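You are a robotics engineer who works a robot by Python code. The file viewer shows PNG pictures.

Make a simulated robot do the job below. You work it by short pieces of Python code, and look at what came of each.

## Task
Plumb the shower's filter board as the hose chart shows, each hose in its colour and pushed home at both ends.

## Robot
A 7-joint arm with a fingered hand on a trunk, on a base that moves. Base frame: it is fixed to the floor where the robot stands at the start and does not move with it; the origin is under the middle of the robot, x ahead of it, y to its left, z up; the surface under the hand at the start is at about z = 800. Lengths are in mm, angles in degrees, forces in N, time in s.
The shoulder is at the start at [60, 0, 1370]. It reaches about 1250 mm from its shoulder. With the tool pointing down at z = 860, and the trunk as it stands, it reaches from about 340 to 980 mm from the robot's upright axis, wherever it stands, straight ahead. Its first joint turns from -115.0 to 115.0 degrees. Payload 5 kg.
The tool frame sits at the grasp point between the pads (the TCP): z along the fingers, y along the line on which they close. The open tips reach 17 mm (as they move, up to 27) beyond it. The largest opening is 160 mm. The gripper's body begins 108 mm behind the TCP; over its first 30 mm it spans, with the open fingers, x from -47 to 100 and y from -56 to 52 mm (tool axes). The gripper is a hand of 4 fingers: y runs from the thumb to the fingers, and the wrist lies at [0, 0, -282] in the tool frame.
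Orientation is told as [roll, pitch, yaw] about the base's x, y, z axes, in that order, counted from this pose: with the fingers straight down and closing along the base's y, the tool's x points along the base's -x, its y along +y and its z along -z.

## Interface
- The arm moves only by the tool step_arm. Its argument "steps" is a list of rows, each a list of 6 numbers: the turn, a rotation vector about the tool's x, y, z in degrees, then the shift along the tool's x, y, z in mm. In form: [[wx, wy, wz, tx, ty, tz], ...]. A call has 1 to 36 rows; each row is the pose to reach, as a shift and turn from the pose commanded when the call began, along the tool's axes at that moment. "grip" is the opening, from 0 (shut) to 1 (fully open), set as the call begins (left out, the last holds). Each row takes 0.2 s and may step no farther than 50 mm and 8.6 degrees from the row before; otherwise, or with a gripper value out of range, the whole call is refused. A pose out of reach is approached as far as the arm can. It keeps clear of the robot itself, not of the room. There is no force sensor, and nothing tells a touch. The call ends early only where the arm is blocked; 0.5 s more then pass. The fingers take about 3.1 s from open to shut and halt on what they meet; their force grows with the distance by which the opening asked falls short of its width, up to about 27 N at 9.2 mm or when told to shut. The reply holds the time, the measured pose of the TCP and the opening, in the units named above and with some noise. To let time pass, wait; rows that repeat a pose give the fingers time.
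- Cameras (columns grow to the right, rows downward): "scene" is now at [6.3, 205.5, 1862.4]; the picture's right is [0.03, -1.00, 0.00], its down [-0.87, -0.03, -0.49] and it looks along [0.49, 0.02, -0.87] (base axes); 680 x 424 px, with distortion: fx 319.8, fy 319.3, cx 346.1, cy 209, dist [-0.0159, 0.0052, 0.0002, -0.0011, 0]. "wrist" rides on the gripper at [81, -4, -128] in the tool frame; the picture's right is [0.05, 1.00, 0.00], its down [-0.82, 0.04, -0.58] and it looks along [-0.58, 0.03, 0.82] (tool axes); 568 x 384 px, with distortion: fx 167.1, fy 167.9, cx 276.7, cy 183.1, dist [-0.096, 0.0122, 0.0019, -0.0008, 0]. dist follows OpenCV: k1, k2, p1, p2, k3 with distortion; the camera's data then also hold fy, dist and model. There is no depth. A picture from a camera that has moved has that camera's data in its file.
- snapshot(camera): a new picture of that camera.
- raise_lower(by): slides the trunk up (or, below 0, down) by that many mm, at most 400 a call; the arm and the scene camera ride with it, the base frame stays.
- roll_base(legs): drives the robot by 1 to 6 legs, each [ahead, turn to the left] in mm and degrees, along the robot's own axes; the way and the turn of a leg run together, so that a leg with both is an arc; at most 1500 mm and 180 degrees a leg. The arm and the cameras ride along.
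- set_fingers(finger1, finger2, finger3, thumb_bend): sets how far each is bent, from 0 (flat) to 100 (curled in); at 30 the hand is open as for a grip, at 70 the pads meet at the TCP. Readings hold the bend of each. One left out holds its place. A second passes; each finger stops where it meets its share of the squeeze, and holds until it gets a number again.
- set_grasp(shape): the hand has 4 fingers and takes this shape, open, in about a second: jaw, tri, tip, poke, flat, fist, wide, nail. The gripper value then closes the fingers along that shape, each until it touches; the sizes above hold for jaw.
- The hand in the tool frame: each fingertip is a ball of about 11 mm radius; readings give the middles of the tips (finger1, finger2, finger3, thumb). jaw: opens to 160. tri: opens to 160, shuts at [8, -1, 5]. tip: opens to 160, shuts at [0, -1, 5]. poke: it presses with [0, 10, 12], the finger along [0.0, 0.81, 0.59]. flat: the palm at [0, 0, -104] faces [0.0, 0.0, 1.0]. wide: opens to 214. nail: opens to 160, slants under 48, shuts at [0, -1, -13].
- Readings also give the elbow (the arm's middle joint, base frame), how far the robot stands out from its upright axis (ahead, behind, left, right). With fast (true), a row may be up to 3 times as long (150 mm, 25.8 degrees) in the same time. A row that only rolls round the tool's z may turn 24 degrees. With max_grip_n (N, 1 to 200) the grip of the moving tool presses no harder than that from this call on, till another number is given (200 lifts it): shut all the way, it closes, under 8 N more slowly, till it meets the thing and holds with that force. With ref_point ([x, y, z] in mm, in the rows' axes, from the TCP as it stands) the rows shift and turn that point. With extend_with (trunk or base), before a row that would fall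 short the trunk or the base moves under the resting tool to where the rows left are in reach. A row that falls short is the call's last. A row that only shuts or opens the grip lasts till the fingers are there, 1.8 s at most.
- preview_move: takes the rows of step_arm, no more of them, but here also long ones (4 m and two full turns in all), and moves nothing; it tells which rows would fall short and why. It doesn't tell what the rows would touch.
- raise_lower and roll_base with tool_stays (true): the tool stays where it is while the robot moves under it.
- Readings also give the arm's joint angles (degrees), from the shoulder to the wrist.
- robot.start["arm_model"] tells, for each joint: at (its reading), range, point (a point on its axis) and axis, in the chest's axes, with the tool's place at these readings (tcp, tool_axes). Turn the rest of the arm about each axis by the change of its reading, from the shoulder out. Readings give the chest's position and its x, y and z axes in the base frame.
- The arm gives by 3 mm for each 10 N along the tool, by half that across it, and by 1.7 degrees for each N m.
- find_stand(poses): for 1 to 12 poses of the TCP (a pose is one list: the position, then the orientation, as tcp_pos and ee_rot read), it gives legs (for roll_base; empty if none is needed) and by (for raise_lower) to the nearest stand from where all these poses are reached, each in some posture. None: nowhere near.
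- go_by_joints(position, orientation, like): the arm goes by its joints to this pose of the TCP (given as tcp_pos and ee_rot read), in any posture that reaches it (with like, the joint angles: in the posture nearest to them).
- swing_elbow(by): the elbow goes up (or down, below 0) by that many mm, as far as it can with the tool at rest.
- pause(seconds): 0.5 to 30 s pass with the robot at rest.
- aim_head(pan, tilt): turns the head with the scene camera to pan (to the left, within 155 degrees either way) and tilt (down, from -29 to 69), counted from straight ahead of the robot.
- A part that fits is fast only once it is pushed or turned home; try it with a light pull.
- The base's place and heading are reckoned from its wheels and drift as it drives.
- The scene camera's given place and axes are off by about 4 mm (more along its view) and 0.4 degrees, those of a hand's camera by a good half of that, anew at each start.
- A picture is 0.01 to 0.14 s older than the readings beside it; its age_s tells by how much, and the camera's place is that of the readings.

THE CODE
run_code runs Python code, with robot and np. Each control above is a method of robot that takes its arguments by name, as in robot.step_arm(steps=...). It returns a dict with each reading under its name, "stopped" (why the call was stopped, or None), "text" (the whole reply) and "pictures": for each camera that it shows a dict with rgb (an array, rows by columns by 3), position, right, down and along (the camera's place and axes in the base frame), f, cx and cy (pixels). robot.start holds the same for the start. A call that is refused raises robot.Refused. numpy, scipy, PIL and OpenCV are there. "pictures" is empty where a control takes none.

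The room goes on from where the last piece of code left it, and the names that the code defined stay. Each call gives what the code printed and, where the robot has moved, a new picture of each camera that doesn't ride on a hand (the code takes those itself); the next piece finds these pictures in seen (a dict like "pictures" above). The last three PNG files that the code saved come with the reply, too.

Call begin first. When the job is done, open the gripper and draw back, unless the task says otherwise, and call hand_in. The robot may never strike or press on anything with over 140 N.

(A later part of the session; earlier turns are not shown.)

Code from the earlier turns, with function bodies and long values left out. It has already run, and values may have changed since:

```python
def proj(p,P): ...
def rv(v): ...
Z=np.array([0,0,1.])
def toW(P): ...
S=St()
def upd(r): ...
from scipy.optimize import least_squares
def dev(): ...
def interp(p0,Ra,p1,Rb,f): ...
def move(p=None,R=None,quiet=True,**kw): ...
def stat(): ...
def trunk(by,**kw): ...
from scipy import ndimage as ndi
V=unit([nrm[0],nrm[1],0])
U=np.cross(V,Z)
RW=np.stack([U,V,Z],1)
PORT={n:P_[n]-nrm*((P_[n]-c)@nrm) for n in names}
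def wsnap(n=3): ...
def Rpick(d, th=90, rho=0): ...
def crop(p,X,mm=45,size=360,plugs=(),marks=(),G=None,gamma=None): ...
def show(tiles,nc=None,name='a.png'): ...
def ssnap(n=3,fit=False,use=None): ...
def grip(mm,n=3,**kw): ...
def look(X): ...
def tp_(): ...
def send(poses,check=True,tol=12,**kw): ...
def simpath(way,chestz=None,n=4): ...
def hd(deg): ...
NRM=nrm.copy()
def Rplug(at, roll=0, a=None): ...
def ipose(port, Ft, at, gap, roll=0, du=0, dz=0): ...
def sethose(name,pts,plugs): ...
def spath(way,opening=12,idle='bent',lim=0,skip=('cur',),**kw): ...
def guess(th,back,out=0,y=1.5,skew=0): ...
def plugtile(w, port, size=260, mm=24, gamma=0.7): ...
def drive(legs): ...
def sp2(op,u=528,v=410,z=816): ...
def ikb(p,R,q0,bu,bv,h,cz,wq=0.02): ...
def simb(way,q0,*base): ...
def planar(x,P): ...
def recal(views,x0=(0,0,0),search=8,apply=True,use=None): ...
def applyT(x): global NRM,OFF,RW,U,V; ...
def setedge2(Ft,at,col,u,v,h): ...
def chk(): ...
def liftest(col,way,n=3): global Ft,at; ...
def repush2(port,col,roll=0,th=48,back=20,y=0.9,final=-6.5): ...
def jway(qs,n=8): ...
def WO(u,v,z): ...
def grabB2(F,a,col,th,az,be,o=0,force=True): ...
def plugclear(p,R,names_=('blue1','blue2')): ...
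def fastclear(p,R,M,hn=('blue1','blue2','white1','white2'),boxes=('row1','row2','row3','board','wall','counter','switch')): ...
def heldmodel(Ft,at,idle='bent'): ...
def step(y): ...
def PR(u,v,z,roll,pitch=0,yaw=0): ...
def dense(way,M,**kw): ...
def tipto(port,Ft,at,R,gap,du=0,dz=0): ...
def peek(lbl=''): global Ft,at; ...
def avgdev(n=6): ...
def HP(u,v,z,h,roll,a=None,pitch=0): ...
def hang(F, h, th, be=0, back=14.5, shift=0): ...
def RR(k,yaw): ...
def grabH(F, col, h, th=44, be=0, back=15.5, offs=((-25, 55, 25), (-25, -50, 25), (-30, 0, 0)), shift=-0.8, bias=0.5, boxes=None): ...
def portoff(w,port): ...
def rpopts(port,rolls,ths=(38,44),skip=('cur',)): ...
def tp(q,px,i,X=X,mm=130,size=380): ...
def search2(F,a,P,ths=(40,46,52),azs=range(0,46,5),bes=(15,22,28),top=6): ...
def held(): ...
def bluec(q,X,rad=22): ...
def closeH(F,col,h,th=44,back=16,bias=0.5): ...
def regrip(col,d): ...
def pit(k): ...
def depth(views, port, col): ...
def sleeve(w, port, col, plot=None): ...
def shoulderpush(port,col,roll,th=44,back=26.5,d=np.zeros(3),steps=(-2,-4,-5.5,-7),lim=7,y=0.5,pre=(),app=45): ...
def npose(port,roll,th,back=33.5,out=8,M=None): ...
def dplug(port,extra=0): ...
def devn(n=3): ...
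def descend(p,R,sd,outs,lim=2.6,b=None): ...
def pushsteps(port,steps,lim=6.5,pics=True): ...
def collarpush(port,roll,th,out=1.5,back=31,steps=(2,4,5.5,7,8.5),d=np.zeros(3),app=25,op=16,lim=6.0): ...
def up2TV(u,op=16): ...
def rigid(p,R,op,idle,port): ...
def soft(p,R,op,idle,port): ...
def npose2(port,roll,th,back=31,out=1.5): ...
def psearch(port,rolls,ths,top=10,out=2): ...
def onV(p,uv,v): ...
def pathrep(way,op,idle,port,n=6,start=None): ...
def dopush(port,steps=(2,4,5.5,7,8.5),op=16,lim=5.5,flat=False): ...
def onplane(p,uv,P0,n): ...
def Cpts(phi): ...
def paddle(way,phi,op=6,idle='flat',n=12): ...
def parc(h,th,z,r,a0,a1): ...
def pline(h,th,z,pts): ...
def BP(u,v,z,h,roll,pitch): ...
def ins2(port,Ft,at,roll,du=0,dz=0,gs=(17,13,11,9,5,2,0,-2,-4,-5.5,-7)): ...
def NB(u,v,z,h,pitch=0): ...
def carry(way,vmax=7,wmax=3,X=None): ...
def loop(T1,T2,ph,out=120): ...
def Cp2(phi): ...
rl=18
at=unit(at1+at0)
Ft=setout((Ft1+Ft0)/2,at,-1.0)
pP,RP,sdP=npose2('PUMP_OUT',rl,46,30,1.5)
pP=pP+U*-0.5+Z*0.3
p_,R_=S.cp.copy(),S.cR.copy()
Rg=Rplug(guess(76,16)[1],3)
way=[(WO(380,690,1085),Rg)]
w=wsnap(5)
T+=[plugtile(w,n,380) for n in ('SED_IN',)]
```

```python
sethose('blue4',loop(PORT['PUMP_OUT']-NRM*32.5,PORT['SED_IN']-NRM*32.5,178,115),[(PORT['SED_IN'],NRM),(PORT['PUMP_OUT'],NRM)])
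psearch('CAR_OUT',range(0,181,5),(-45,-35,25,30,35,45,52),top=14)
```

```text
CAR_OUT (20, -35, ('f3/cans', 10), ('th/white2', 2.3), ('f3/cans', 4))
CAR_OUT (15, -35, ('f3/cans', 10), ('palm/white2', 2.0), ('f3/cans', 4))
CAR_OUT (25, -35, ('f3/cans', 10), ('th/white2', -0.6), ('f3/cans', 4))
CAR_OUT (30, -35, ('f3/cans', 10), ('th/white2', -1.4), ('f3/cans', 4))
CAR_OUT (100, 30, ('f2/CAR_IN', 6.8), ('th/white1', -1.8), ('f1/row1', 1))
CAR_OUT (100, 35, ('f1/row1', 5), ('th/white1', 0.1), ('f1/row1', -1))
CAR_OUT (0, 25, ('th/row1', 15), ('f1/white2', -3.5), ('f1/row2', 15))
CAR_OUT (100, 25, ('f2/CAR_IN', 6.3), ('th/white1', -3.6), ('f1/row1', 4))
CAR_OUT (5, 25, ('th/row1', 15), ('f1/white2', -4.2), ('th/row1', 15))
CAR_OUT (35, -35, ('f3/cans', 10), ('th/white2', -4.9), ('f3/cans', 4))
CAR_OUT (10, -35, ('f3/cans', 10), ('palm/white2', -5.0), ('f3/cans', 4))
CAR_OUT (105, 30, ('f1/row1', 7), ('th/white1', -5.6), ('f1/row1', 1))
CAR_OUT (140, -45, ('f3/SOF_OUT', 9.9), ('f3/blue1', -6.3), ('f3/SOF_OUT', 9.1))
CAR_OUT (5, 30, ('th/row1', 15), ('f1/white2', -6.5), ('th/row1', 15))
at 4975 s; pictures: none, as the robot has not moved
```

```python
pC,RC,sdC=npose2('CAR_OUT',100,32,31,1.5)
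way=[(WO(370,620,1260),interp(S.cp,S.cR,pC,RC,0.35)[1]),(WO(250,650,1300),interp(S.cp,S.cR,pC,RC,0.9)[1]),(pC+sdC*55-NRM*30,RC)]
way2=[(pC+sdC*25-NRM*5,RC),(pC+sdC*8-NRM,RC),(pC,RC)]
pathrep(way+way2,16,'flat','CAR_OUT');simpath(way+way2,940)
grip(16,2);spath(way[:1],16,'flat',vmax=15,wmax=5,hold=0,lim=5);trunk(-165,tool_stays=True);spath(way[1:],16,'flat',vmax=15,wmax=5,hold=0,lim=5)
spath(way2[:2],16,'flat',vmax=6,hold=3,lim=3);stat();w=wsnap(4)
show([crop(w,PORT['CAR_OUT']-NRM*22,60,600,plugs=[dplug('CAR_OUT',0.7),dplug('CAR_IN',0.7)],gamma=0.8),plugtile(w,'CAR_OUT',600)],2,'a.png')
```

```text
[ 372.  629. 1260.] ('wrist/shelf', 54) ('th/blue4', 59.7)
[ 252.  659. 1300.] ('wrist/shelf', 45) ('th/white2', 77.1)
[ 124.  698. 1279.] ('th/row1', 49) ('th/white1', 47.7)
[ 129.  723. 1249.] ('th/SOF_IN', 23.8) ('th/white1', 19.5)
[ 132.  727. 1233.] ('f2/CAR_IN', 13.2) ('th/white1', 4.9)
[ 133.  728. 1225.] ('f2/CAR_IN', 7.3) ('th/white1', -1.6)
[ 372.  629. 1260.] [20. 39. 28. 49. 46. 97. 66.] 0.0 elb [ 295.  143. 1304.] wr [ 583.  495. 1390.]
[ 252.  659. 1300.] [15.  5. 28. 87. 32. 42. 45.] 0.0 elb [  67.   12. 1434.] wr [ 263.  429. 1463.]
[ 124.  698. 1279.] [-1.  2. 29. 95.  4. 24. 73.] 0.0 elb [  29.    1. 1438.] wr [  98.  458. 1425.]
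[ 129.  723. 1249.] [-2.  5. 29. 95. -1. 21. 76.] 0.0 elb [  46.   26. 1434.] wr [ 103.  483. 1396.]
[ 132.  727. 1233.] [-2.  6. 29. 97. -2. 19. 77.] 0.0 elb [  50.   31. 1432.] wr [ 106.  487. 1379.]
[ 133.  728. 1225.] [-2.  6. 29. 97. -2. 18. 77.] 0.0 elb [  51.   33. 1432.] wr [ 108.  488. 1371.]
t 4989.1 cmdW [ 132.06  726.95 1232.58] dev [ 0.65 -0.93 -0.08] [-0.05  0.15 -0.25] q [-18.   5.  12.  97.   6.  19.  71.] elbW [  36.   31. 1439.] chest 944.3 open 17.1
at 4989 s; pictures: scene, a.png
```

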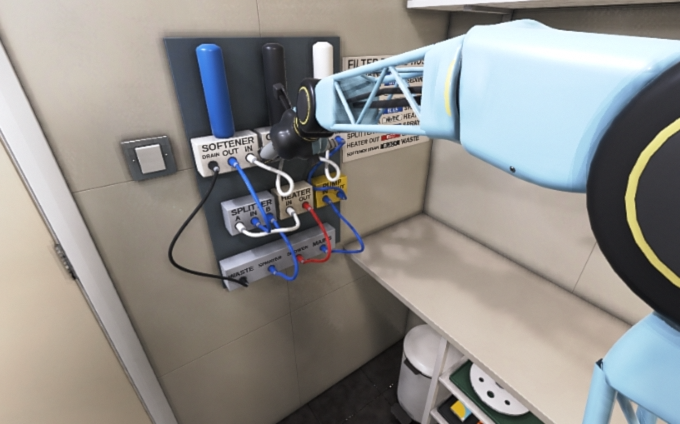

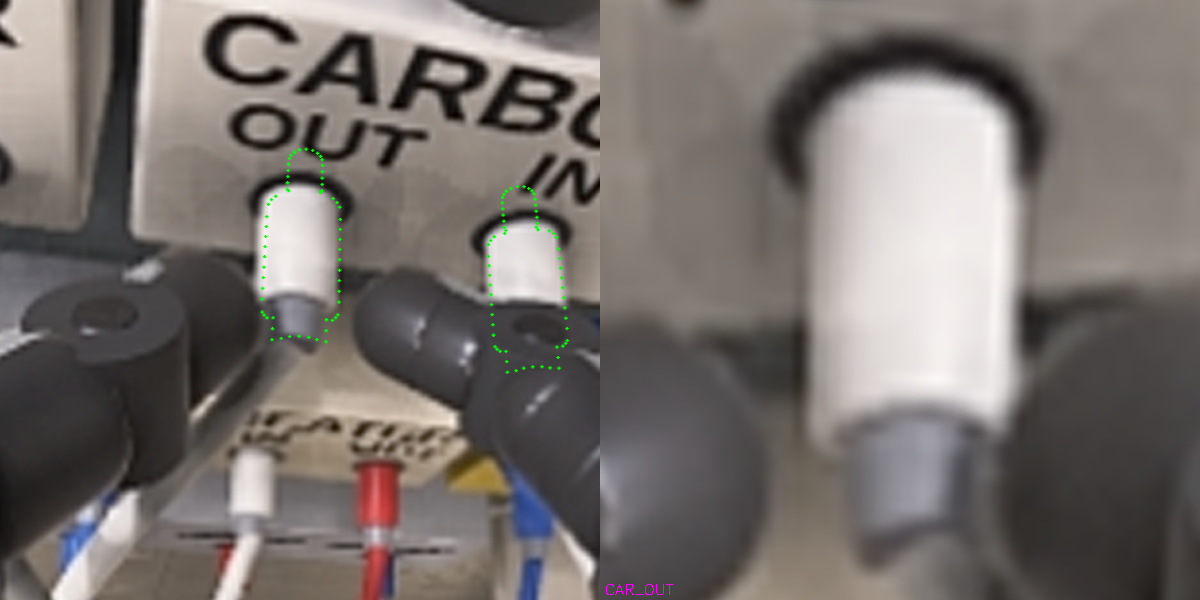

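```python
move(pC-RC[:,1]*1.6+NRM*0.7,RC,vmax=3,hold=3)
T=dopush('CAR_OUT',steps=(3,5.5,7,8.5),op=16,lim=7.5,flat=True);show(T,4,'a.png')
```

```text
grip [30.6, 93.7, 4.5] [-0.2, 13.7, 4.4] [-29.8, 95.2, 4.8] [-0.3, -15.9, 4.1] open 9.9 bend [27.0, 70.0, 27.0, 68.0] [ 0.  -0.1  0. ]
flat [30.5, 124.1, -13.9] [-0.2, 13.7, 4.4] [-29.5, 126.2, -16.3] [-0.3, -15.9, 4.1] open 129.3 bend [1.0, 70.0, 1.0, 68.0]
3 [-0.2 -3.8 -0. ] [ 0.   0.2 -0.3] [-0.2 13.7  4.4] [ -0.3 -15.9   4.1]
5.5 [ 0.6 -5.8  0.2] [-0.1  0.2 -0.3] [-0.2 13.7  4.4] [ -0.3 -15.9   4.1]
7 [ 0.6 -7.   0.1] [-0.1  0.2 -0.4] [-0.2 13.7  4.4] [ -0.3 -15.9   4.1]
8.5 [ 1.2 -7.1 -0.4] [-0.2  0.3 -0.3] [-0.2 13.7  4.4] [ -0.3 -15.9   4.1]
at 5003 s; pictures: scene, a.png
```

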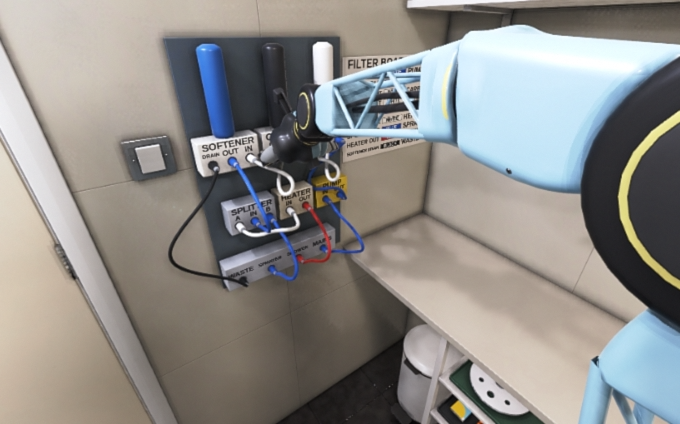

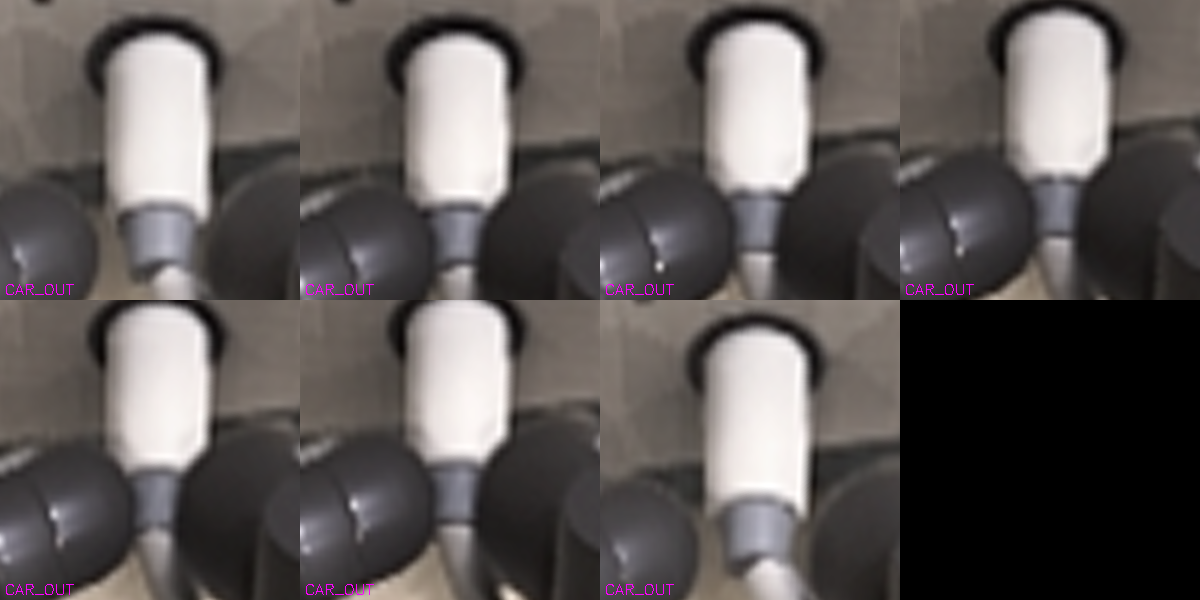

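```python
spath([(S.cp+sdC*25-NRM*5,RC),(WO(110,660,1290),RC)],16,'flat',vmax=8,hold=0,lim=3)
RT2=Rpick(hd(90),55)
spath([(WO(110,640,1290),RT2)],16,'flat',vmax=15,wmax=5,hold=3,lim=3);stat()
wA=wsnap(5);look(WO(130,740,1100));sA=ssnap(5)
r=drive([[0,30]]);stat();print(r['text'][-400:])
```

```text
t 5009.0 cmdW [ 111.7   648.86 1290.  ] dev [-0.41 -0.24 -1.2 ] [0.1  0.   0.01] q [-18.   6.  11.  79.   5.  60.  79.] elbW [  38.   39. 1434.] chest 944.0 open 16.1
base [-24.9 -98. ] 83.0 []
t 5012.3 cmdW [-286.25  613.7  1289.8 ] dev [0. 0. 0.] [0. 0. 0.] q [-18.   6.  11.  79.   5.  60.  79.] elbW [ -39.   49. 1434.] chest 943.2 open 16.0
5.1, -15.1], [0.6, -21.4, 3.3]]
joint angles: [-18.0, 5.8, 11.2, 79.2, 4.9, 60.5, 79.4]
elbow: [-19.7, 59.0, 1434.3]
trunk travel left (down, up): [-299.0, 691.0]
robot x, y, heading: [-56.9, -83.6, 62.1]
stands out: [777.0, 310.0, 410.0, 350.0]
chest position: [-57.1, -86.2, 943.2]
chest axes: [[0.4671, 0.8842, 0.0], [-0.8842, 0.4671, -0.0002], [-0.0002, 0.0001, 1.0]]
head pan, tilt: [14.9, 26.7]
at 5012 s; pictures: scene
```

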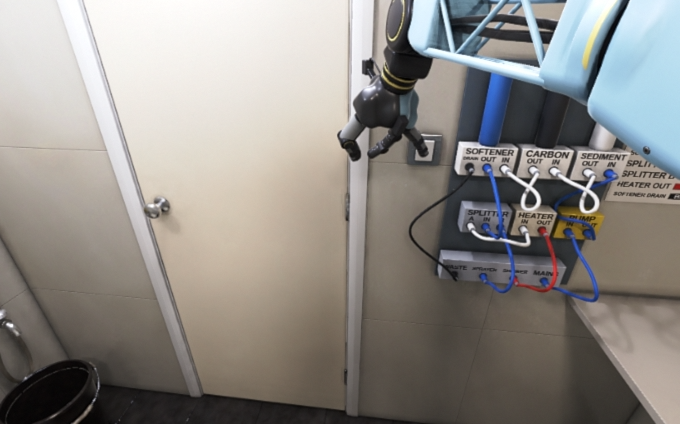

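```python
spath([(WO(-100,630,1295),RT2),(WO(110,640,1290),RT2)],16,'flat',vmax=25,wmax=5,hold=4,lim=3);stat();wB=wsnap(5)
def gsamp(p,P,sig):
    uv=proj(p,P);G=ndi.gaussian_filter(p['rgb'].astype(float).mean(2),sig);return ndi.map_coordinates(G,[uv[:,1],uv[:,0]],order=1)
v0=PORT['SOF_IN']@V
gu,gz=np.meshgrid(np.arange(-40,230,1.5),np.arange(1234,1270,1.0));Pf=np.c_[gu.ravel(),np.full(gu.size,v0),gz.ravel()]@RW.T
def align(wa,wb,Pf,x=(0,0,0)):
    x=np.array(x,float)
    for sig in (5,3,1.5,0.8):
        a=gsamp(wa,Pf,sig);a=(a-a.mean())/a.std()
        def f(y):
            b=gsamp(wb,Pf@rv(Z*y[2]).T+np.r_[y[:2],0],sig);return (b-b.mean())/b.std()-a
        r_=least_squares(f,x,diff_step=None,x_scale=[1,1,0.1],loss='soft_l1',f_scale=0.3);x=r_.x;print(sig,x.round(2),np.sqrt(np.mean(r_.fun**2)).round(3))
    return x
x=align(wA,wB,Pf);print('port shift',toW(planar(x,PORT['SOF_IN'])-PORT['SOF_IN']))
show([wA['rgb'],wB['rgb']])
```

```text
t 5016.9 cmdW [ 111.7   648.86 1290.  ] dev [ 0.83 -0.42  0.8 ] [0.2  0.08 0.26] q [ 1.  5. -6. 80. 10. 61. 73.] elbW [   4.   46. 1438.] chest 943.2 open 16.0
5 [-0.3  -0.52  0.34] 0.102
3 [-2.36  0.4   0.19] 0.104
1.5 [-2.76  0.56  0.17] 0.117
0.8 [-2.86  0.59  0.17] 0.145
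port shift [-5.09 -0.25  0.  ]
at 5017 s; pictures: scene, a.png
```

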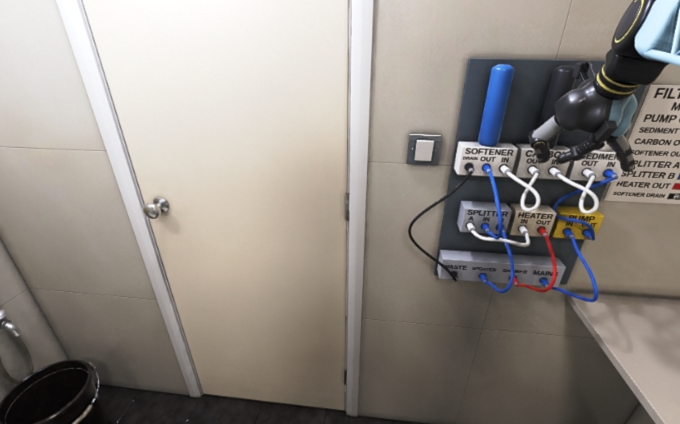

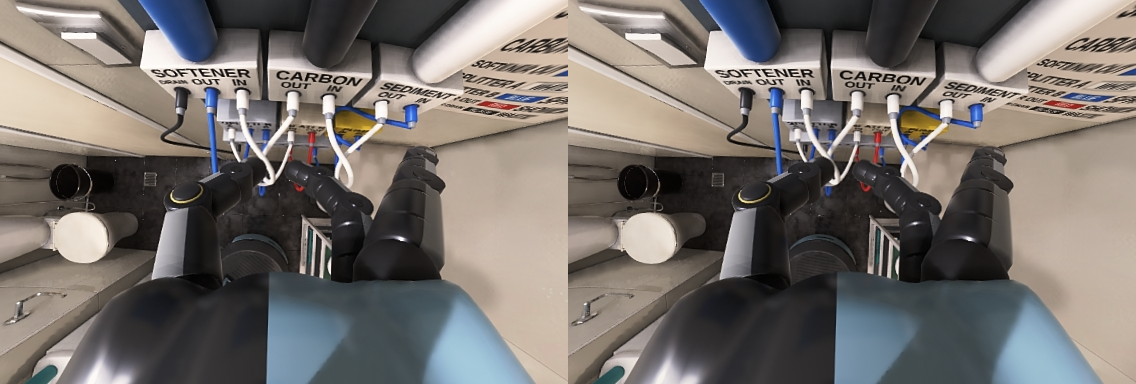

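```python
applyT(x)
for th in (32,40,48):
    for roll in (78,84,90):
        p,R,sd=npose2('SOF_IN',roll,th,31,2.5)
        print(th,roll,rigid(p,R,14,'flat','SOF_IN'),rigid(p,R,8,'bent','SOF_IN'),rigid(p+NRM*3,R,9,'flat','SOF_IN'),soft(p,R,14,'flat','SOF_IN'),soft(p,R,8,'bent','SOF_IN'))
print()
for th in (35,45):
  for roll in (150,160,170,180):
    p,R,sd=npose2('SOF_IN',roll,th,31,1.5)
    print(th,roll,rigid(p,R,26,'flat','SOF_IN'),rigid(p,R,8,'bent','SOF_IN'),soft(p,R,26,'flat','SOF_IN'),soft(p,R,8,'bent','SOF_IN'))
```

```text
OFF [-1.18  8.44  0.  ]
32 78 ('f1/CAR_IN', -1.1) ('f1/CAR_IN', 2.7) ('f1/CAR_IN', -1.4) ('f1/white2', -1.1) ('f1/white2', 2.6)
32 84 ('th/SOF_OUT', 1.9) ('th/SOF_OUT', 3.1) ('th/SOF_OUT', 1.2) ('th/blue1', -0.2) ('th/blue1', 1.2)
32 90 ('th/SOF_OUT', -0.5) ('th/SOF_OUT', 0.9) ('th/SOF_OUT', -1.3) ('f3/white2', -6.2) ('th/blue1', -2.4)
40 78 ('f1/CAR_IN', -2.2) ('f1/row1', 1) ('f1/CAR_IN', -3.3) ('f1/white2', -2.2) ('f1/white2', 2.1)
40 84 ('th/SOF_OUT', 2.2) ('f1/row1', 1) ('th/SOF_OUT', 1.6) ('th/blue1', 0.8) ('th/blue1', 2.2)
40 90 ('th/SOF_OUT', -0.5) ('th/SOF_OUT', 0.9) ('th/SOF_OUT', -1.1) ('f3/white2', -6.8) ('th/blue1', -0.9)
48 78 ('f1/CAR_IN', -4.5) ('f1/row1', -2) ('f1/CAR_IN', -4.7) ('f1/white2', -4.5) ('f1/white2', 2.2)
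48 84 ('th/SOF_OUT', 2.4) ('f1/row1', -2) ('th/SOF_OUT', 2.1) ('f3/white2', -2.0) ('th/blue1', 3.1)
48 90 ('th/SOF_OUT', -0.5) ('f1/row1', -2) ('th/SOF_OUT', -0.9) ('f3/white2', -5.2) ('th/blue1', -0.1)

35 150 ('th/SOF_OUT', 13.8) ('f1/cans', 8) ('th/blue1', 6.7) ('th/blue1', 3.5)
35 160 ('th/row1', 19) ('f1/cans', 8) ('th/blue1', 6.9) ('th/blue1', 4.3)
35 170 ('th/row1', 19) ('f1/cans', 8) ('th/blue1', 4.1) ('th/blue1', 3.3)
35 180 ('th/row1', 19) ('f1/cans', 8) ('th/blue1', 3.3) ('th/blue1', 2.4)
45 150 ('th/SOF_OUT', 12.8) ('f1/cans', 4) ('th/blue1', 8.4) ('th/blue1', 2.7)
45 160 ('f1/cans', 18) ('f1/cans', 4) ('th/white1', 11.2) ('th/white1', 5.7)
45 170 ('f1/cans', 18) ('f1/cans', 4) ('th/white1', 10.4) ('th/white1', 5.0)
45 180 ('f1/cans', 18) ('f1/cans', 4) ('th/white1', 9.5) ('th/white1', 4.3)
at 5017 s; pictures: none, as the robot has not moved
```

```python
pC,RC,sdC=npose2('SOF_IN',84,36,31.5,2.5)
way=[(pC+sdC*55-NRM*30,RC),(pC+sdC*25-NRM*5,RC),(pC+sdC*9-NRM,RC)];simpath(way)
grip(14,4);spath(way[:1],14,'flat',vmax=12,wmax=4,hold=0,lim=5);spath(way[1:],14,'flat',vmax=6,hold=3,lim=3);stat();w=wsnap(4)
show([crop(w,PORT['SOF_IN']-NRM*22,65,700,plugs=[dplug('SOF_IN',2),dplug('SOF_OUT',0.7)],gamma=0.8),plugtile(w,'SOF_IN',700)],2,'a.png');print(tp_())
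```

```text
[  68.  697. 1281.] [-2.  2. -5. 93. 23. 34. 69.] 0.0 elb [  -6.   15. 1441.] wr [  85.  469. 1445.]
[  65.  722. 1251.] [-3.  4. -5. 94. 25. 31. 67.] 0.0 elb [  -4.   40. 1438.] wr [  82.  494. 1415.]
[  63.  726. 1235.] [-3.  5. -5. 95. 26. 29. 66.] 0.0 elb [  -4.   44. 1437.] wr [  80.  498. 1399.]
t 5023.4 cmdW [  63.08  726.23 1234.96] dev [ 1.72 -0.45  0.94] [ 0.08 -0.54  0.15] q [-1.  5. -3. 95. 26. 29. 66.] elbW [  -4.   42. 1439.] chest 943.2 open 13.9
[29.2, 125.5, -14.9] [0.4, 16.8, 6.0] [-29.9, 127.7, -18.4] [-0.5, -18.8, 3.4] open 13.9 bend [1.0, 67.0, 0.0, 66.0]
at 5024 s; pictures: scene, a.png
```

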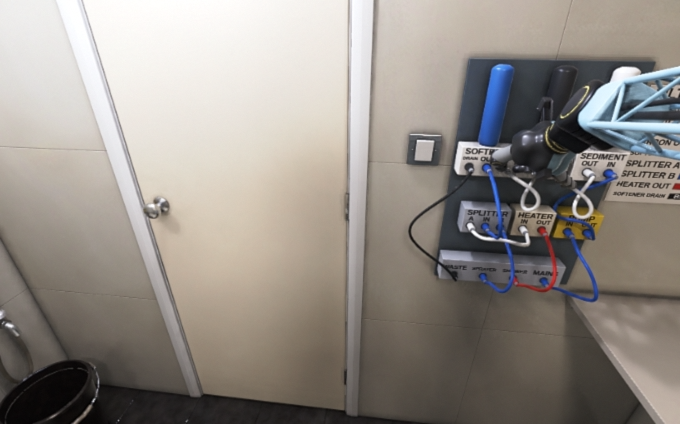

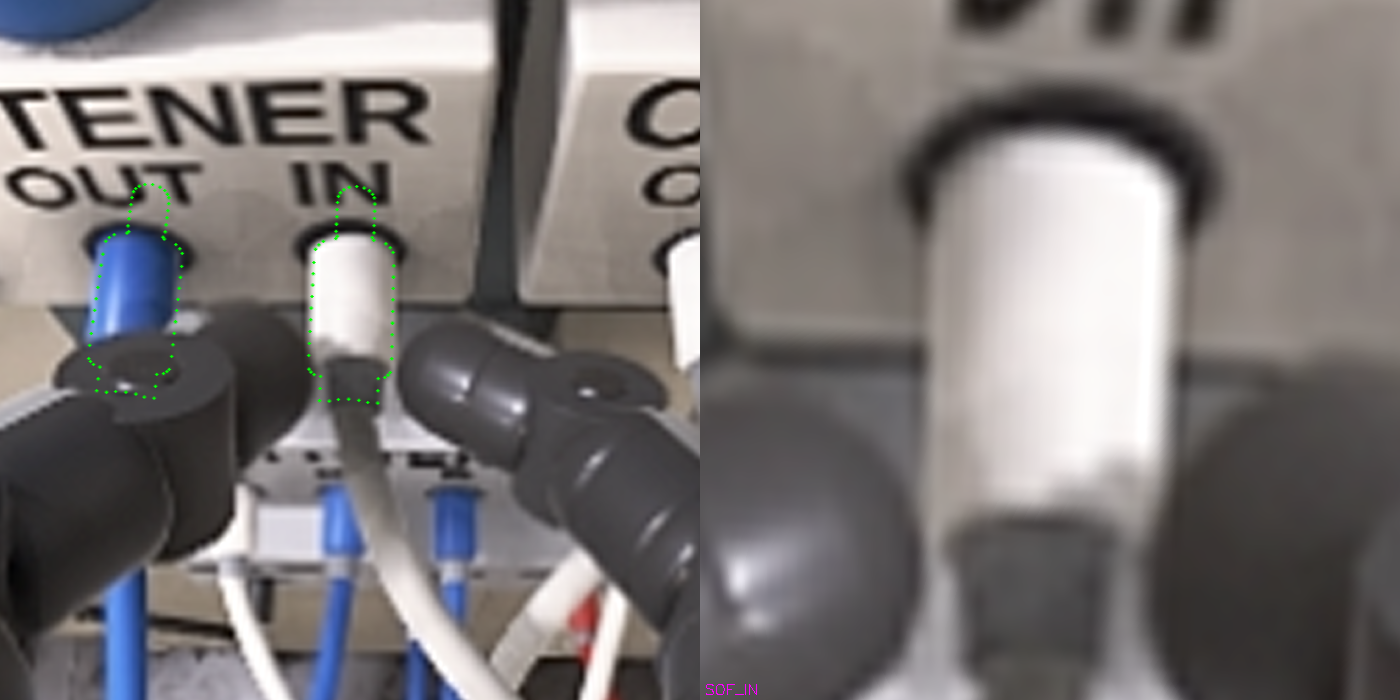

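```python
pC=pC+NRM*0.8
b=descend(pC,RC,sdC,(12,9,6,3,0),lim=2.5);print(tp_());w=wsnap(4)
show([crop(w,PORT['SOF_IN']-NRM*22,65,700,gamma=0.8),plugtile(w,'SOF_IN',700)],2,'a.png')
```

```text
(12, [1.8, -0.6, -0.5], [0.0, -0.1, -0.5], 943.2)
(9, [1.7, 0.3, 0.9], [0.0, -0.2, -0.5], 943.2)
(6, [1.0, 0.6, -0.2], [0.0, -0.3, -0.1], 943.2)
(3, [1.8, 0.7, 0.5], [0.2, -0.5, 0.2], 943.2)
(0, [1.2, 0.5, 0.6], [-0.0, -0.5, 0.1], 943.2)
[29.2, 125.5, -14.9] [0.4, 16.8, 6.0] [-30.8, 130.4, -22.1] [-0.5, -18.8, 3.4] open 13.9 bend [1.0, 67.0, 0.0, 66.0]
at 5037 s; pictures: scene, a.png
```

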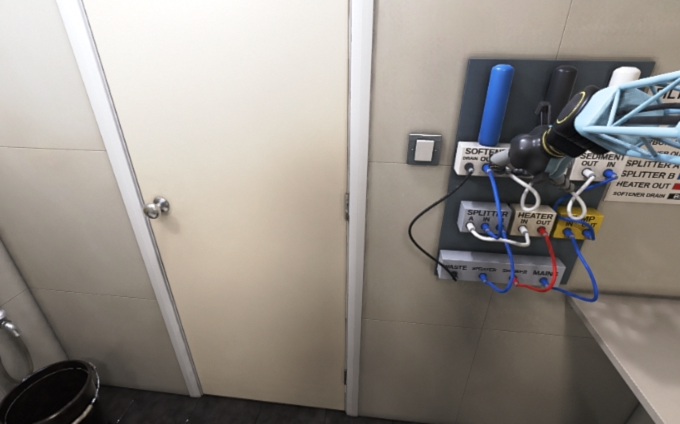

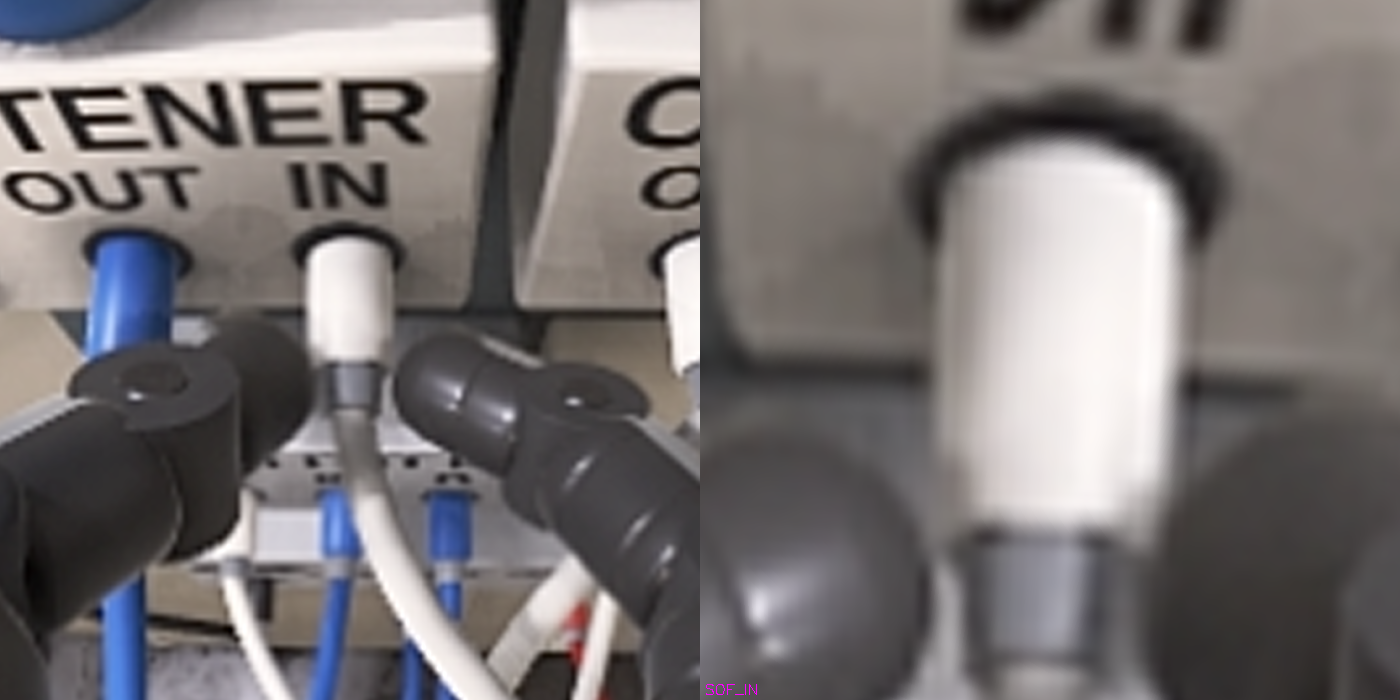

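```python
def dopush(port,steps=(3,5.5,7,8.5),op=16,lim=7.5,flat=None,pre=(16,9)):
    p,R=S.cp.copy(),S.cR.copy();w0=wsnap(3);b=dev()[0]
    for x_ in pre: grip(x_,4)
    grip(4,6);print('grip',tp_(),toW(dev()[0]-b).round(1))
    if flat:
        upd(robot.set_fingers(**flat));upd(robot.pause(seconds=0.5));print('flat',tp_())
    T,p0=pushsteps(port,steps,lim-b@NRM)
    move(p+NRM*2,R,vmax=3);grip(op,5);move(p,R,vmax=3,hold=2)
    return [plugtile(w0,port,300,gamma=0.8)]+T+[plugtile(wsnap(3),port,300,gamma=0.8)]
move(pC-sdC*0.7,RC,vmax=3)
T=dopush('SOF_IN',op=14,flat=dict(finger1=0),pre=(9,));show(T,4,'a.png')
move(S.cp+sdC*25-NRM*3,RC,vmax=4);print(tp_())
```

```text
grip [30.5, 95.1, 5.3] [0.0, 12.2, 5.9] [-30.0, 113.4, -4.7] [-0.5, -17.2, 3.8] open 6.2 bend [27.0, 70.0, 10.0, 68.0] [ 1.6 -1.2 -1.1]
flat [29.9, 126.3, -16.1] [0.0, 12.2, 5.9] [-30.0, 113.4, -4.7] [-0.5, -17.2, 3.8] open 133.0 bend [0.0, 70.0, 10.0, 68.0]
3 [ 2.1 -3.2  1. ] [-0.2 -0.2 -0.3] [ 0.  12.2  5.9] [ -0.3 -16.1   4.3]
5.5 [ 1.1 -5.3  0.6] [-0.3 -0.1 -0.3] [-0.2 11.8  5.1] [ -0.3 -16.1   4.3]
7 [ 1.3 -6.3  0.4] [-0.3 -0.1 -0.3] [-0.2 11.8  5.1] [ -0.3 -16.1   4.3]
8.5 [ 2.3 -6.8 -0.2] [-0.4 -0.1 -0.3] [-0.2 11.8  5.1] [  0.  -17.2   4.4]
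[30.0, 125.2, -15.1] [0.6, 18.1, 7.0] [-30.6, 129.3, -20.1] [0.3, -20.5, 5.1] open 12.2 bend [1.0, 66.0, 0.0, 67.0]
at 5053 s; pictures: scene, a.png
```

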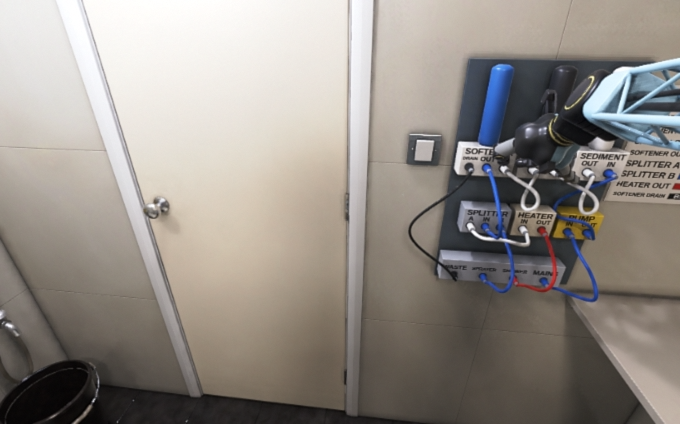

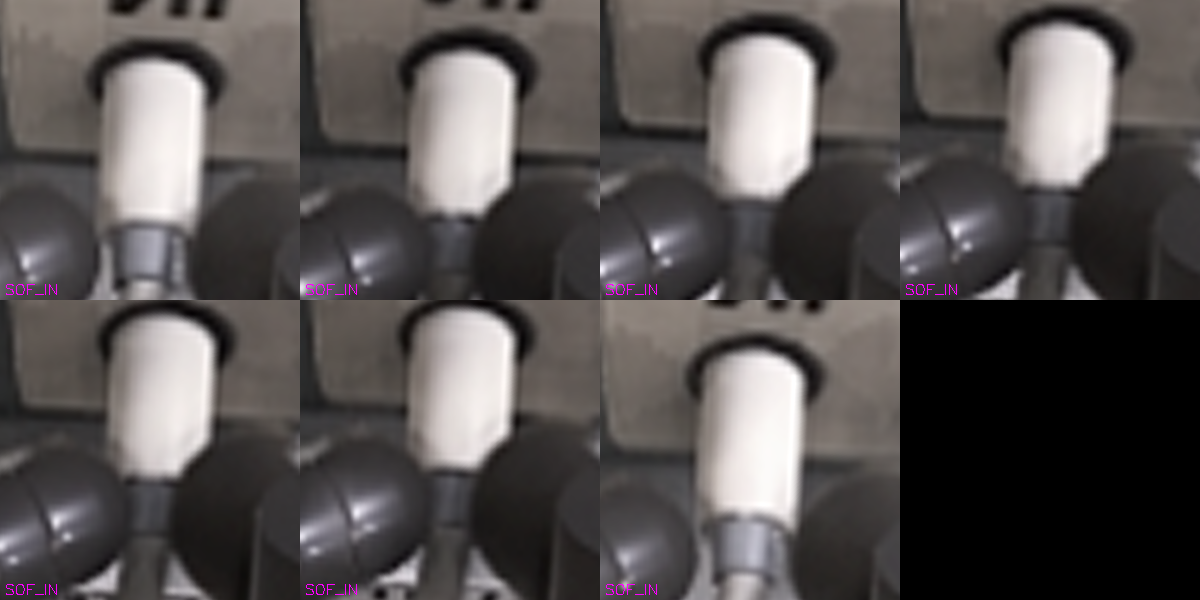

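```python
f3=S.cp+S.cR@S.tips[2];print(toW(f3).round(1));s=ssnap(5);w=wsnap(3)
show([crop(s,f3,70,600,marks=[f3],gamma=0.8),crop(w,f3,70,600,marks=[f3],gamma=0.8)])
```

```text
[ 191.9  690.8 1223.7]
at 5053 s; pictures: a.png
```

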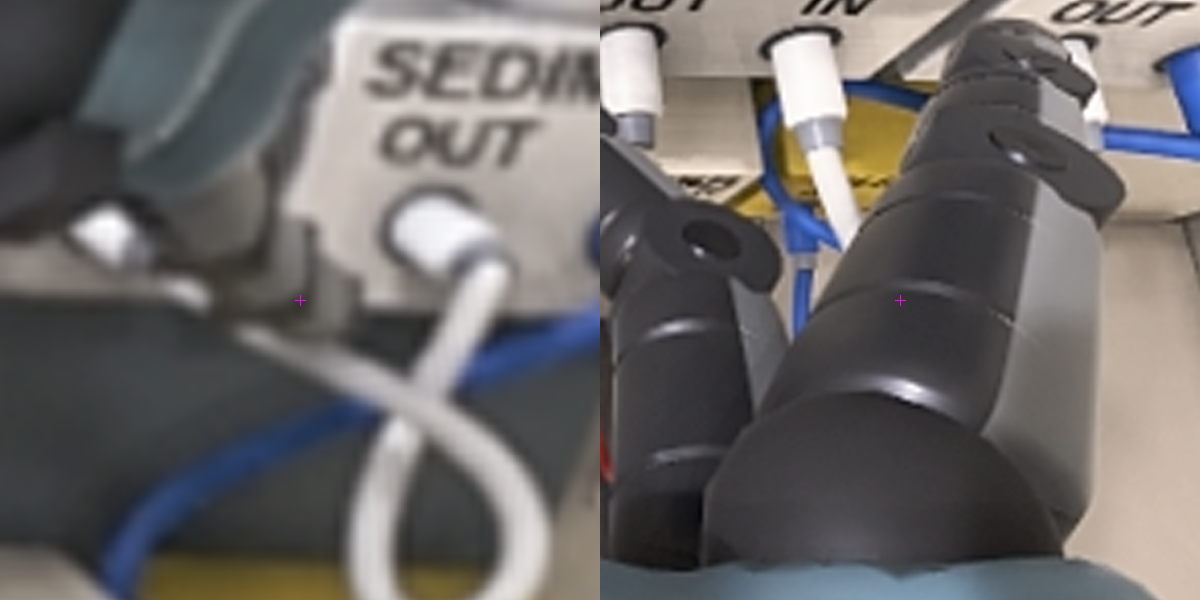

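```python
move(S.cp+Z*35-NRM*15,RC,vmax=6);print(tp_())
for th in (32,38):
    for roll in (100,108,116,125):
        p,R,sd=npose2('SOF_DRAIN',roll,th,31,1.5)
        print(th,roll,rigid(p,R,16,'flat','SOF_DRAIN'),rigid(p,R,8,'bent','SOF_DRAIN'),rigid(p+NRM*3,R,9,'flat','SOF_DRAIN'),soft(p,R,16,'flat','SOF_DRAIN'),soft(p,R,8,'bent','SOF_DRAIN'))
pC,RC,sdC=npose2('SOF_DRAIN',112,35,31,1.5)
way=[(pC+sdC*55-NRM*30,RC),(pC+sdC*25-NRM*5,RC),(pC+sdC*9-NRM,RC)];simpath(way);pathrep(way,16,'flat','SOF_DRAIN')
grip(16,4);spath(way[:1],16,'flat',vmax=12,wmax=4,hold=0,lim=5);spath(way[1:],16,'flat',vmax=6,hold=3,lim=3);stat();w=wsnap(4)
show([crop(w,PORT['SOF_DRAIN']-NRM*22,65,700,plugs=[dplug('SOF_DRAIN',2),dplug('SOF_OUT',0.7)],gamma=0.7),plugtile(w,'SOF_DRAIN',700)],2,'a.png');print(tp_())
```

```text
[30.0, 125.2, -15.1] [0.6, 18.1, 7.0] [-30.0, 121.3, -12.8] [0.3, -20.5, 5.1] open 12.2 bend [1.0, 66.0, 3.0, 67.0]
32 100 ('f2/SOF_OUT', 2.3) ('f1/row1', 4) ('f2/SOF_OUT', 2.5) ('f2/blue1', 1.7) ('f3/white1', -10.6)
32 108 ('f2/SOF_OUT', 5.9) ('f1/row1', 5) ('f2/SOF_OUT', 6.1) ('f2/blue1', 5.9) ('f3/white1', 0.1)
32 116 ('f2/SOF_OUT', 9.1) ('f1/cans', 9) ('f2/SOF_OUT', 10.0) ('f2/blue1', 9.0) ('f3/white1', 10.8)
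32 125 ('f2/SOF_OUT', 12.8) ('f1/cans', 9) ('f2/SOF_OUT', 13.5) ('th/black', 10.2) ('th/black', 11.4)
38 100 ('f2/SOF_OUT', 2.6) ('f1/row1', 2) ('f2/SOF_OUT', 2.8) ('f2/blue1', 2.4) ('f3/white1', -8.8)
38 108 ('f2/SOF_OUT', 6.1) ('f1/row1', 2) ('f2/SOF_OUT', 6.6) ('f2/blue1', 6.1) ('f3/white1', 0.9)
38 116 ('f2/SOF_OUT', 9.3) ('f1/row1', 7) ('f2/SOF_OUT', 10.5) ('f2/blue1', 9.3) ('f2/blue1', 11.2)
38 125 ('f2/SOF_OUT', 12.8) ('f1/cans', 7) ('f2/SOF_OUT', 13.8) ('th/black', 10.4) ('th/black', 11.9)
[ -45.  698. 1276.] [-20.   1.  -2.  96. -40.  34. 112.] 0.0 elb [ -25.   11. 1442.] wr [-106.  466. 1425.]
[ -34.  723. 1248.] [-19.   4.  -2.  97. -41.  30. 114.] 0.0 elb [ -28.   35. 1439.] wr [ -94.  491. 1397.]
[ -28.  727. 1233.] [-18.   4.  -2.  98. -42.  28. 115.] 0.0 elb [ -28.   40. 1438.] wr [ -88.  495. 1383.]
[ -45.  698. 1276.] ('th/row1', 40) ('th/blue1', 45.1)
[ -34.  723. 1248.] ('th/row1', 24) ('f2/blue1', 30.2)
[ -28.  727. 1233.] ('f2/SOF_OUT', 15.4) ('f2/blue1', 15.4)
t 5062.4 cmdW [ -27.8   726.68 1233.45] dev [0.62 0.03 0.25] [0.31 0.31 0.04] q [-13.   4.   2.  98. -42.  28. 115.] elbW [ -26.   39. 1438.] chest 943.6 open 13.8
[30.0, 125.2, -15.1] [0.6, 18.1, 7.0] [-30.0, 121.3, -12.8] [0.8, -20.4, 5.1] open 13.8 bend [1.0, 66.0, 3.0, 67.0]
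at 5063 s; pictures: scene, a.png
```

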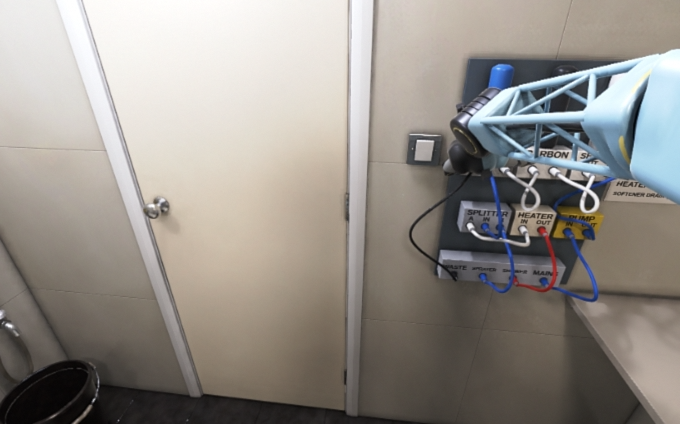

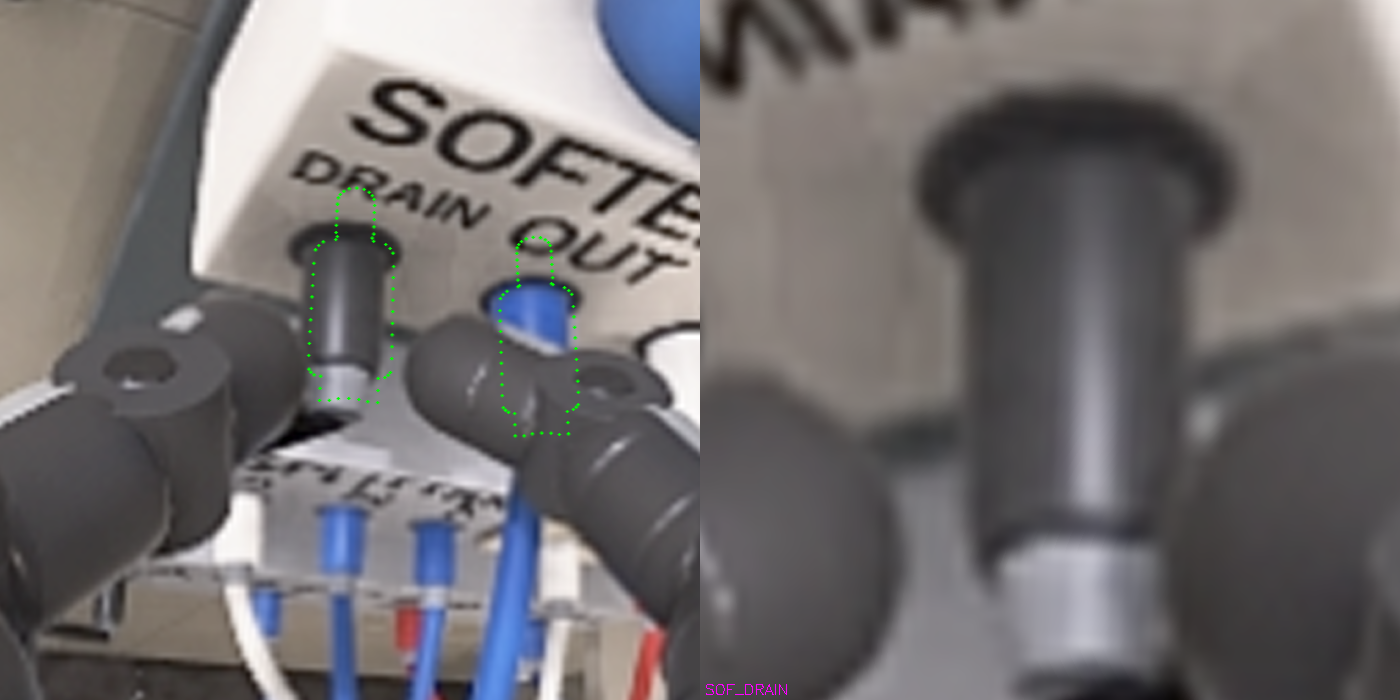

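```python
pC=pC-RC[:,1]*2.8+NRM*0.3
move(pC+sdC*8,RC,vmax=3,hold=0);move(pC,RC,vmax=3,hold=3)
T=dopush('SOF_DRAIN',op=16,flat=dict(finger1=0),pre=(9,));show(T,4,'a.png')
```

```text
grip [30.0, 112.8, -5.0] [-0.4, 14.7, 5.3] [-30.9, 116.0, -8.1] [-0.1, -17.5, 3.4] open 11.9 bend [10.0, 69.0, 9.0, 67.0] [-0.3 -0.2 -0.1]
flat [30.1, 126.0, -15.4] [-0.4, 14.7, 5.3] [-30.9, 116.0, -8.1] [-0.1, -17.5, 3.4] open 132.7 bend [0.0, 69.0, 9.0, 67.0]
3 [ 0.7 -1.4  1.2] [ 0.2  0.3 -0.1] [-0.2 13.2  5.1] [ -0.1 -17.5   3.4]
5.5 [ 0.4 -4.1  0.7] [ 0.1  0.2 -0.1] [ 0.8 14.3  5.3] [ -0.1 -17.5   3.4]
7 [ 0.4 -3.9 -0.8] [ 0.2  0.3 -0.2] [ 0.8 14.3  5.3] [ -0.1 -17.5   3.4]
8.5 [ 0.3 -4.9 -0.3] [ 0.2  0.3 -0.2] [ 0.8 14.3  5.3] [ -0.1 -17.5   3.4]
at 5078 s; pictures: scene, a.png
```

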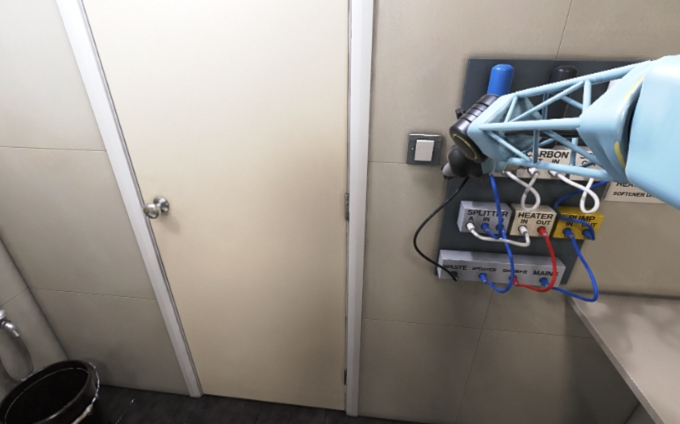

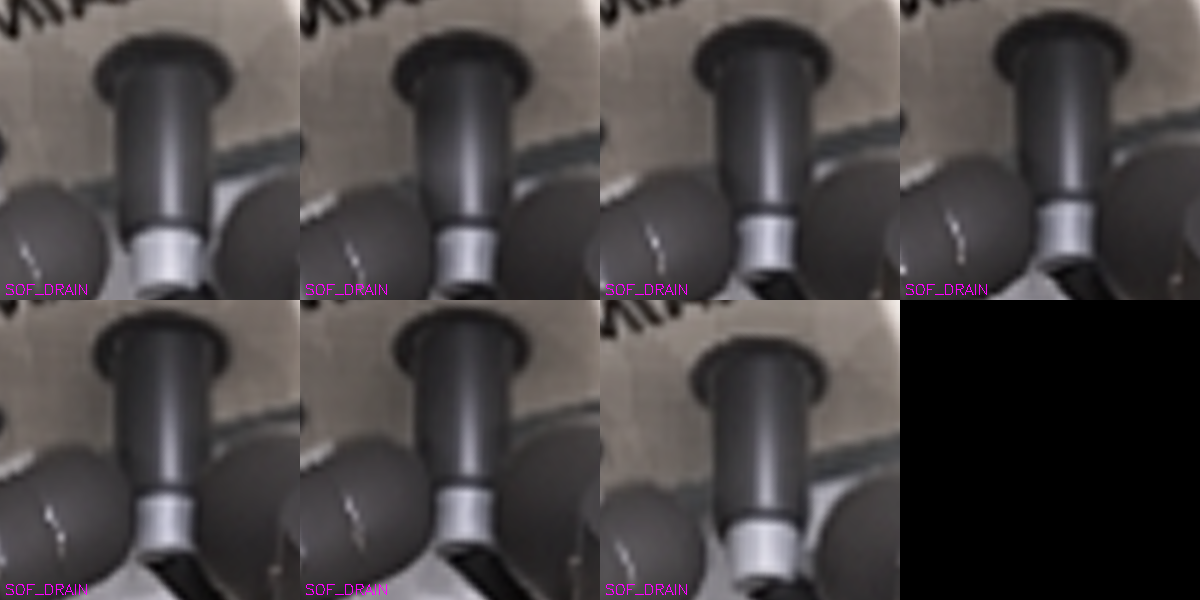

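```python
move(pC+NRM*2,RC,vmax=3,hold=3)
T=dopush('SOF_DRAIN',steps=(3,5.5,7,8.5,9.5),op=16,flat=dict(finger1=0),pre=(9,),lim=7.2);show(T,4,'a.png')
```

```text
grip [29.6, 115.1, -6.8] [-0.3, 14.9, 5.9] [-29.5, 115.1, -6.7] [0.1, -17.0, 3.1] open 10.6 bend [11.0, 68.0, 10.0, 67.0] [-0.  -0.8  0.7]
flat [30.1, 125.9, -16.5] [-0.3, 14.9, 5.9] [-29.5, 115.1, -6.7] [0.1, -17.0, 3.1] open 131.8 bend [1.0, 68.0, 10.0, 67.0]
3 [ 1.  -2.4  0.1] [0.1 0.3 0.1] [-0.3 14.8  6.5] [  0.1 -17.    3.1]
5.5 [ 1.2 -4.4  0.2] [0.1 0.3 0.1] [-0.3 14.8  6.5] [  0.1 -17.    3.1]
7 [ 1.1 -5.   0.1] [0.  0.2 0. ] [-0.3 14.8  6.5] [  0.1 -17.    3.1]
8.5 [-1.5 -2.8  3.1] [ 0.1  0.1 -0. ] [ 0.2 16.3  5.8] [  0.1 -17.    3.1]
9.5 [-1.6 -2.1  2.2] [ 0.2  0.2 -0. ] [ 0.2 16.3  5.8] [  0.1 -17.    3.1]
at 5092 s; pictures: scene, a.png
```

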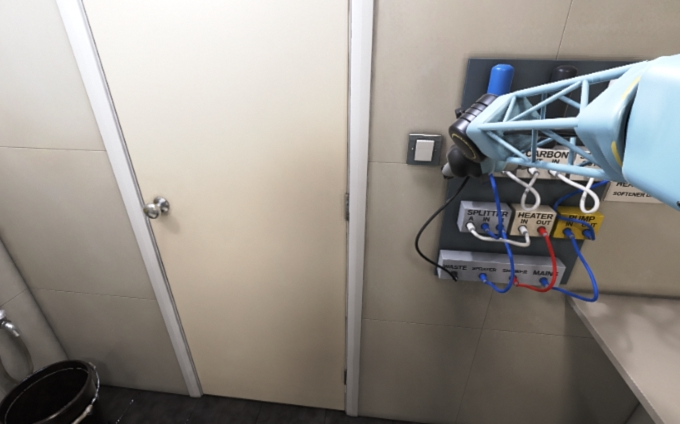

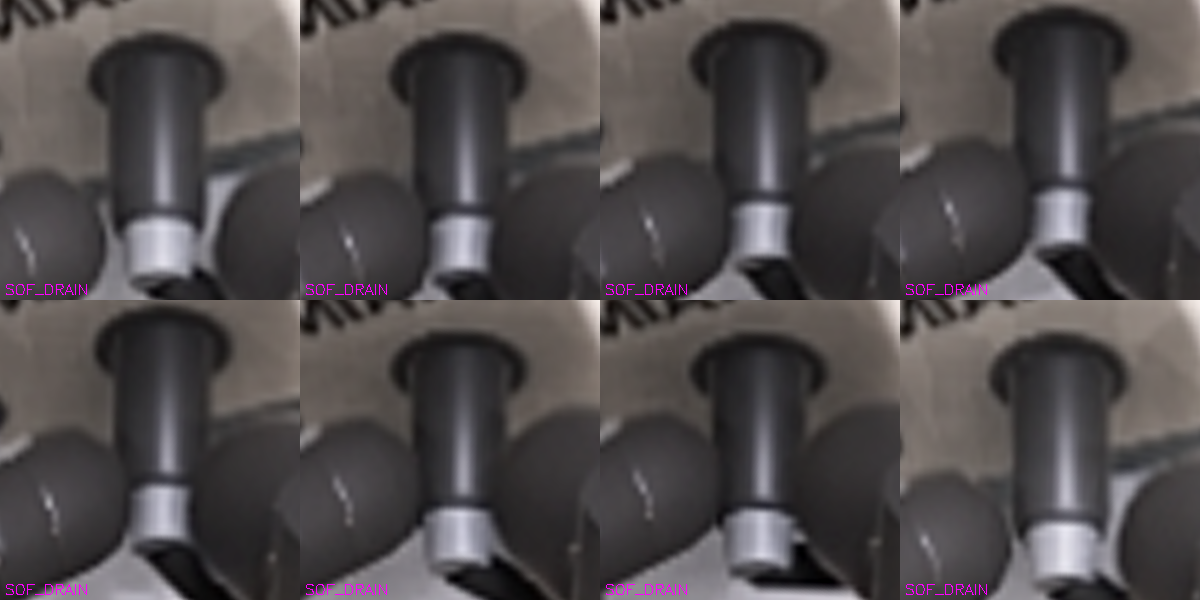

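```python
def dopush(port,steps=(3,5.5,7,8.5),op=16,lim=7.5,flat=None,pre=(16,9)):
    p,R=S.cp.copy(),S.cR.copy();w0=wsnap(3);b=dev()[0]
    for x_ in pre: grip(x_,4)
    grip(4,6);print('grip',tp_(),toW(dev()[0]-b).round(1))
    if flat:
        upd(robot.set_fingers(**flat));upd(robot.pause(seconds=0.5));print('flat',tp_())
    T,p0=pushsteps(port,steps,lim-b@NRM)
    lag=-(dev()[0]-b)@NRM
    if lag>3: move(S.cp-NRM*(lag-3),R,vmax=3)
    grip(op+4,6);move(p,R,vmax=3,hold=2)
    return [plugtile(w0,port,300,gamma=0.8)]+T+[plugtile(wsnap(3),port,300,gamma=0.8)]
move(pC+NRM*0.5-sdC*1.0,RC,vmax=3,hold=3)
T=dopush('SOF_DRAIN',steps=(3,5.5,7,8.5,9.5),op=16,flat=dict(finger1=0),pre=(9,),lim=6.5);show(T,4,'a.png')
```

```text
grip [29.7, 115.8, -8.1] [-0.2, 14.1, 5.1] [-30.4, 116.2, -6.6] [-0.3, -17.0, 3.1] open 11.9 bend [9.0, 68.0, 9.0, 67.0] [ 0.  -0.4  0. ]
flat [30.1, 126.4, -16.6] [-0.2, 14.1, 5.1] [-30.4, 116.2, -6.6] [-0.3, -17.0, 3.1] open 132.3 bend [0.0, 68.0, 9.0, 67.0]
3 [ 0.2 -0.4  0.1] [ 0.1  0.3 -0.1] [-0.2 14.1  5.1] [ -0.3 -17.    3.1]
5.5 [ 1.  -4.4 -0.4] [-0.1  0.2 -0.1] [-0.2 14.1  5.1] [  0.  -16.3   3.3]
at 5104 s; pictures: scene, a.png
```

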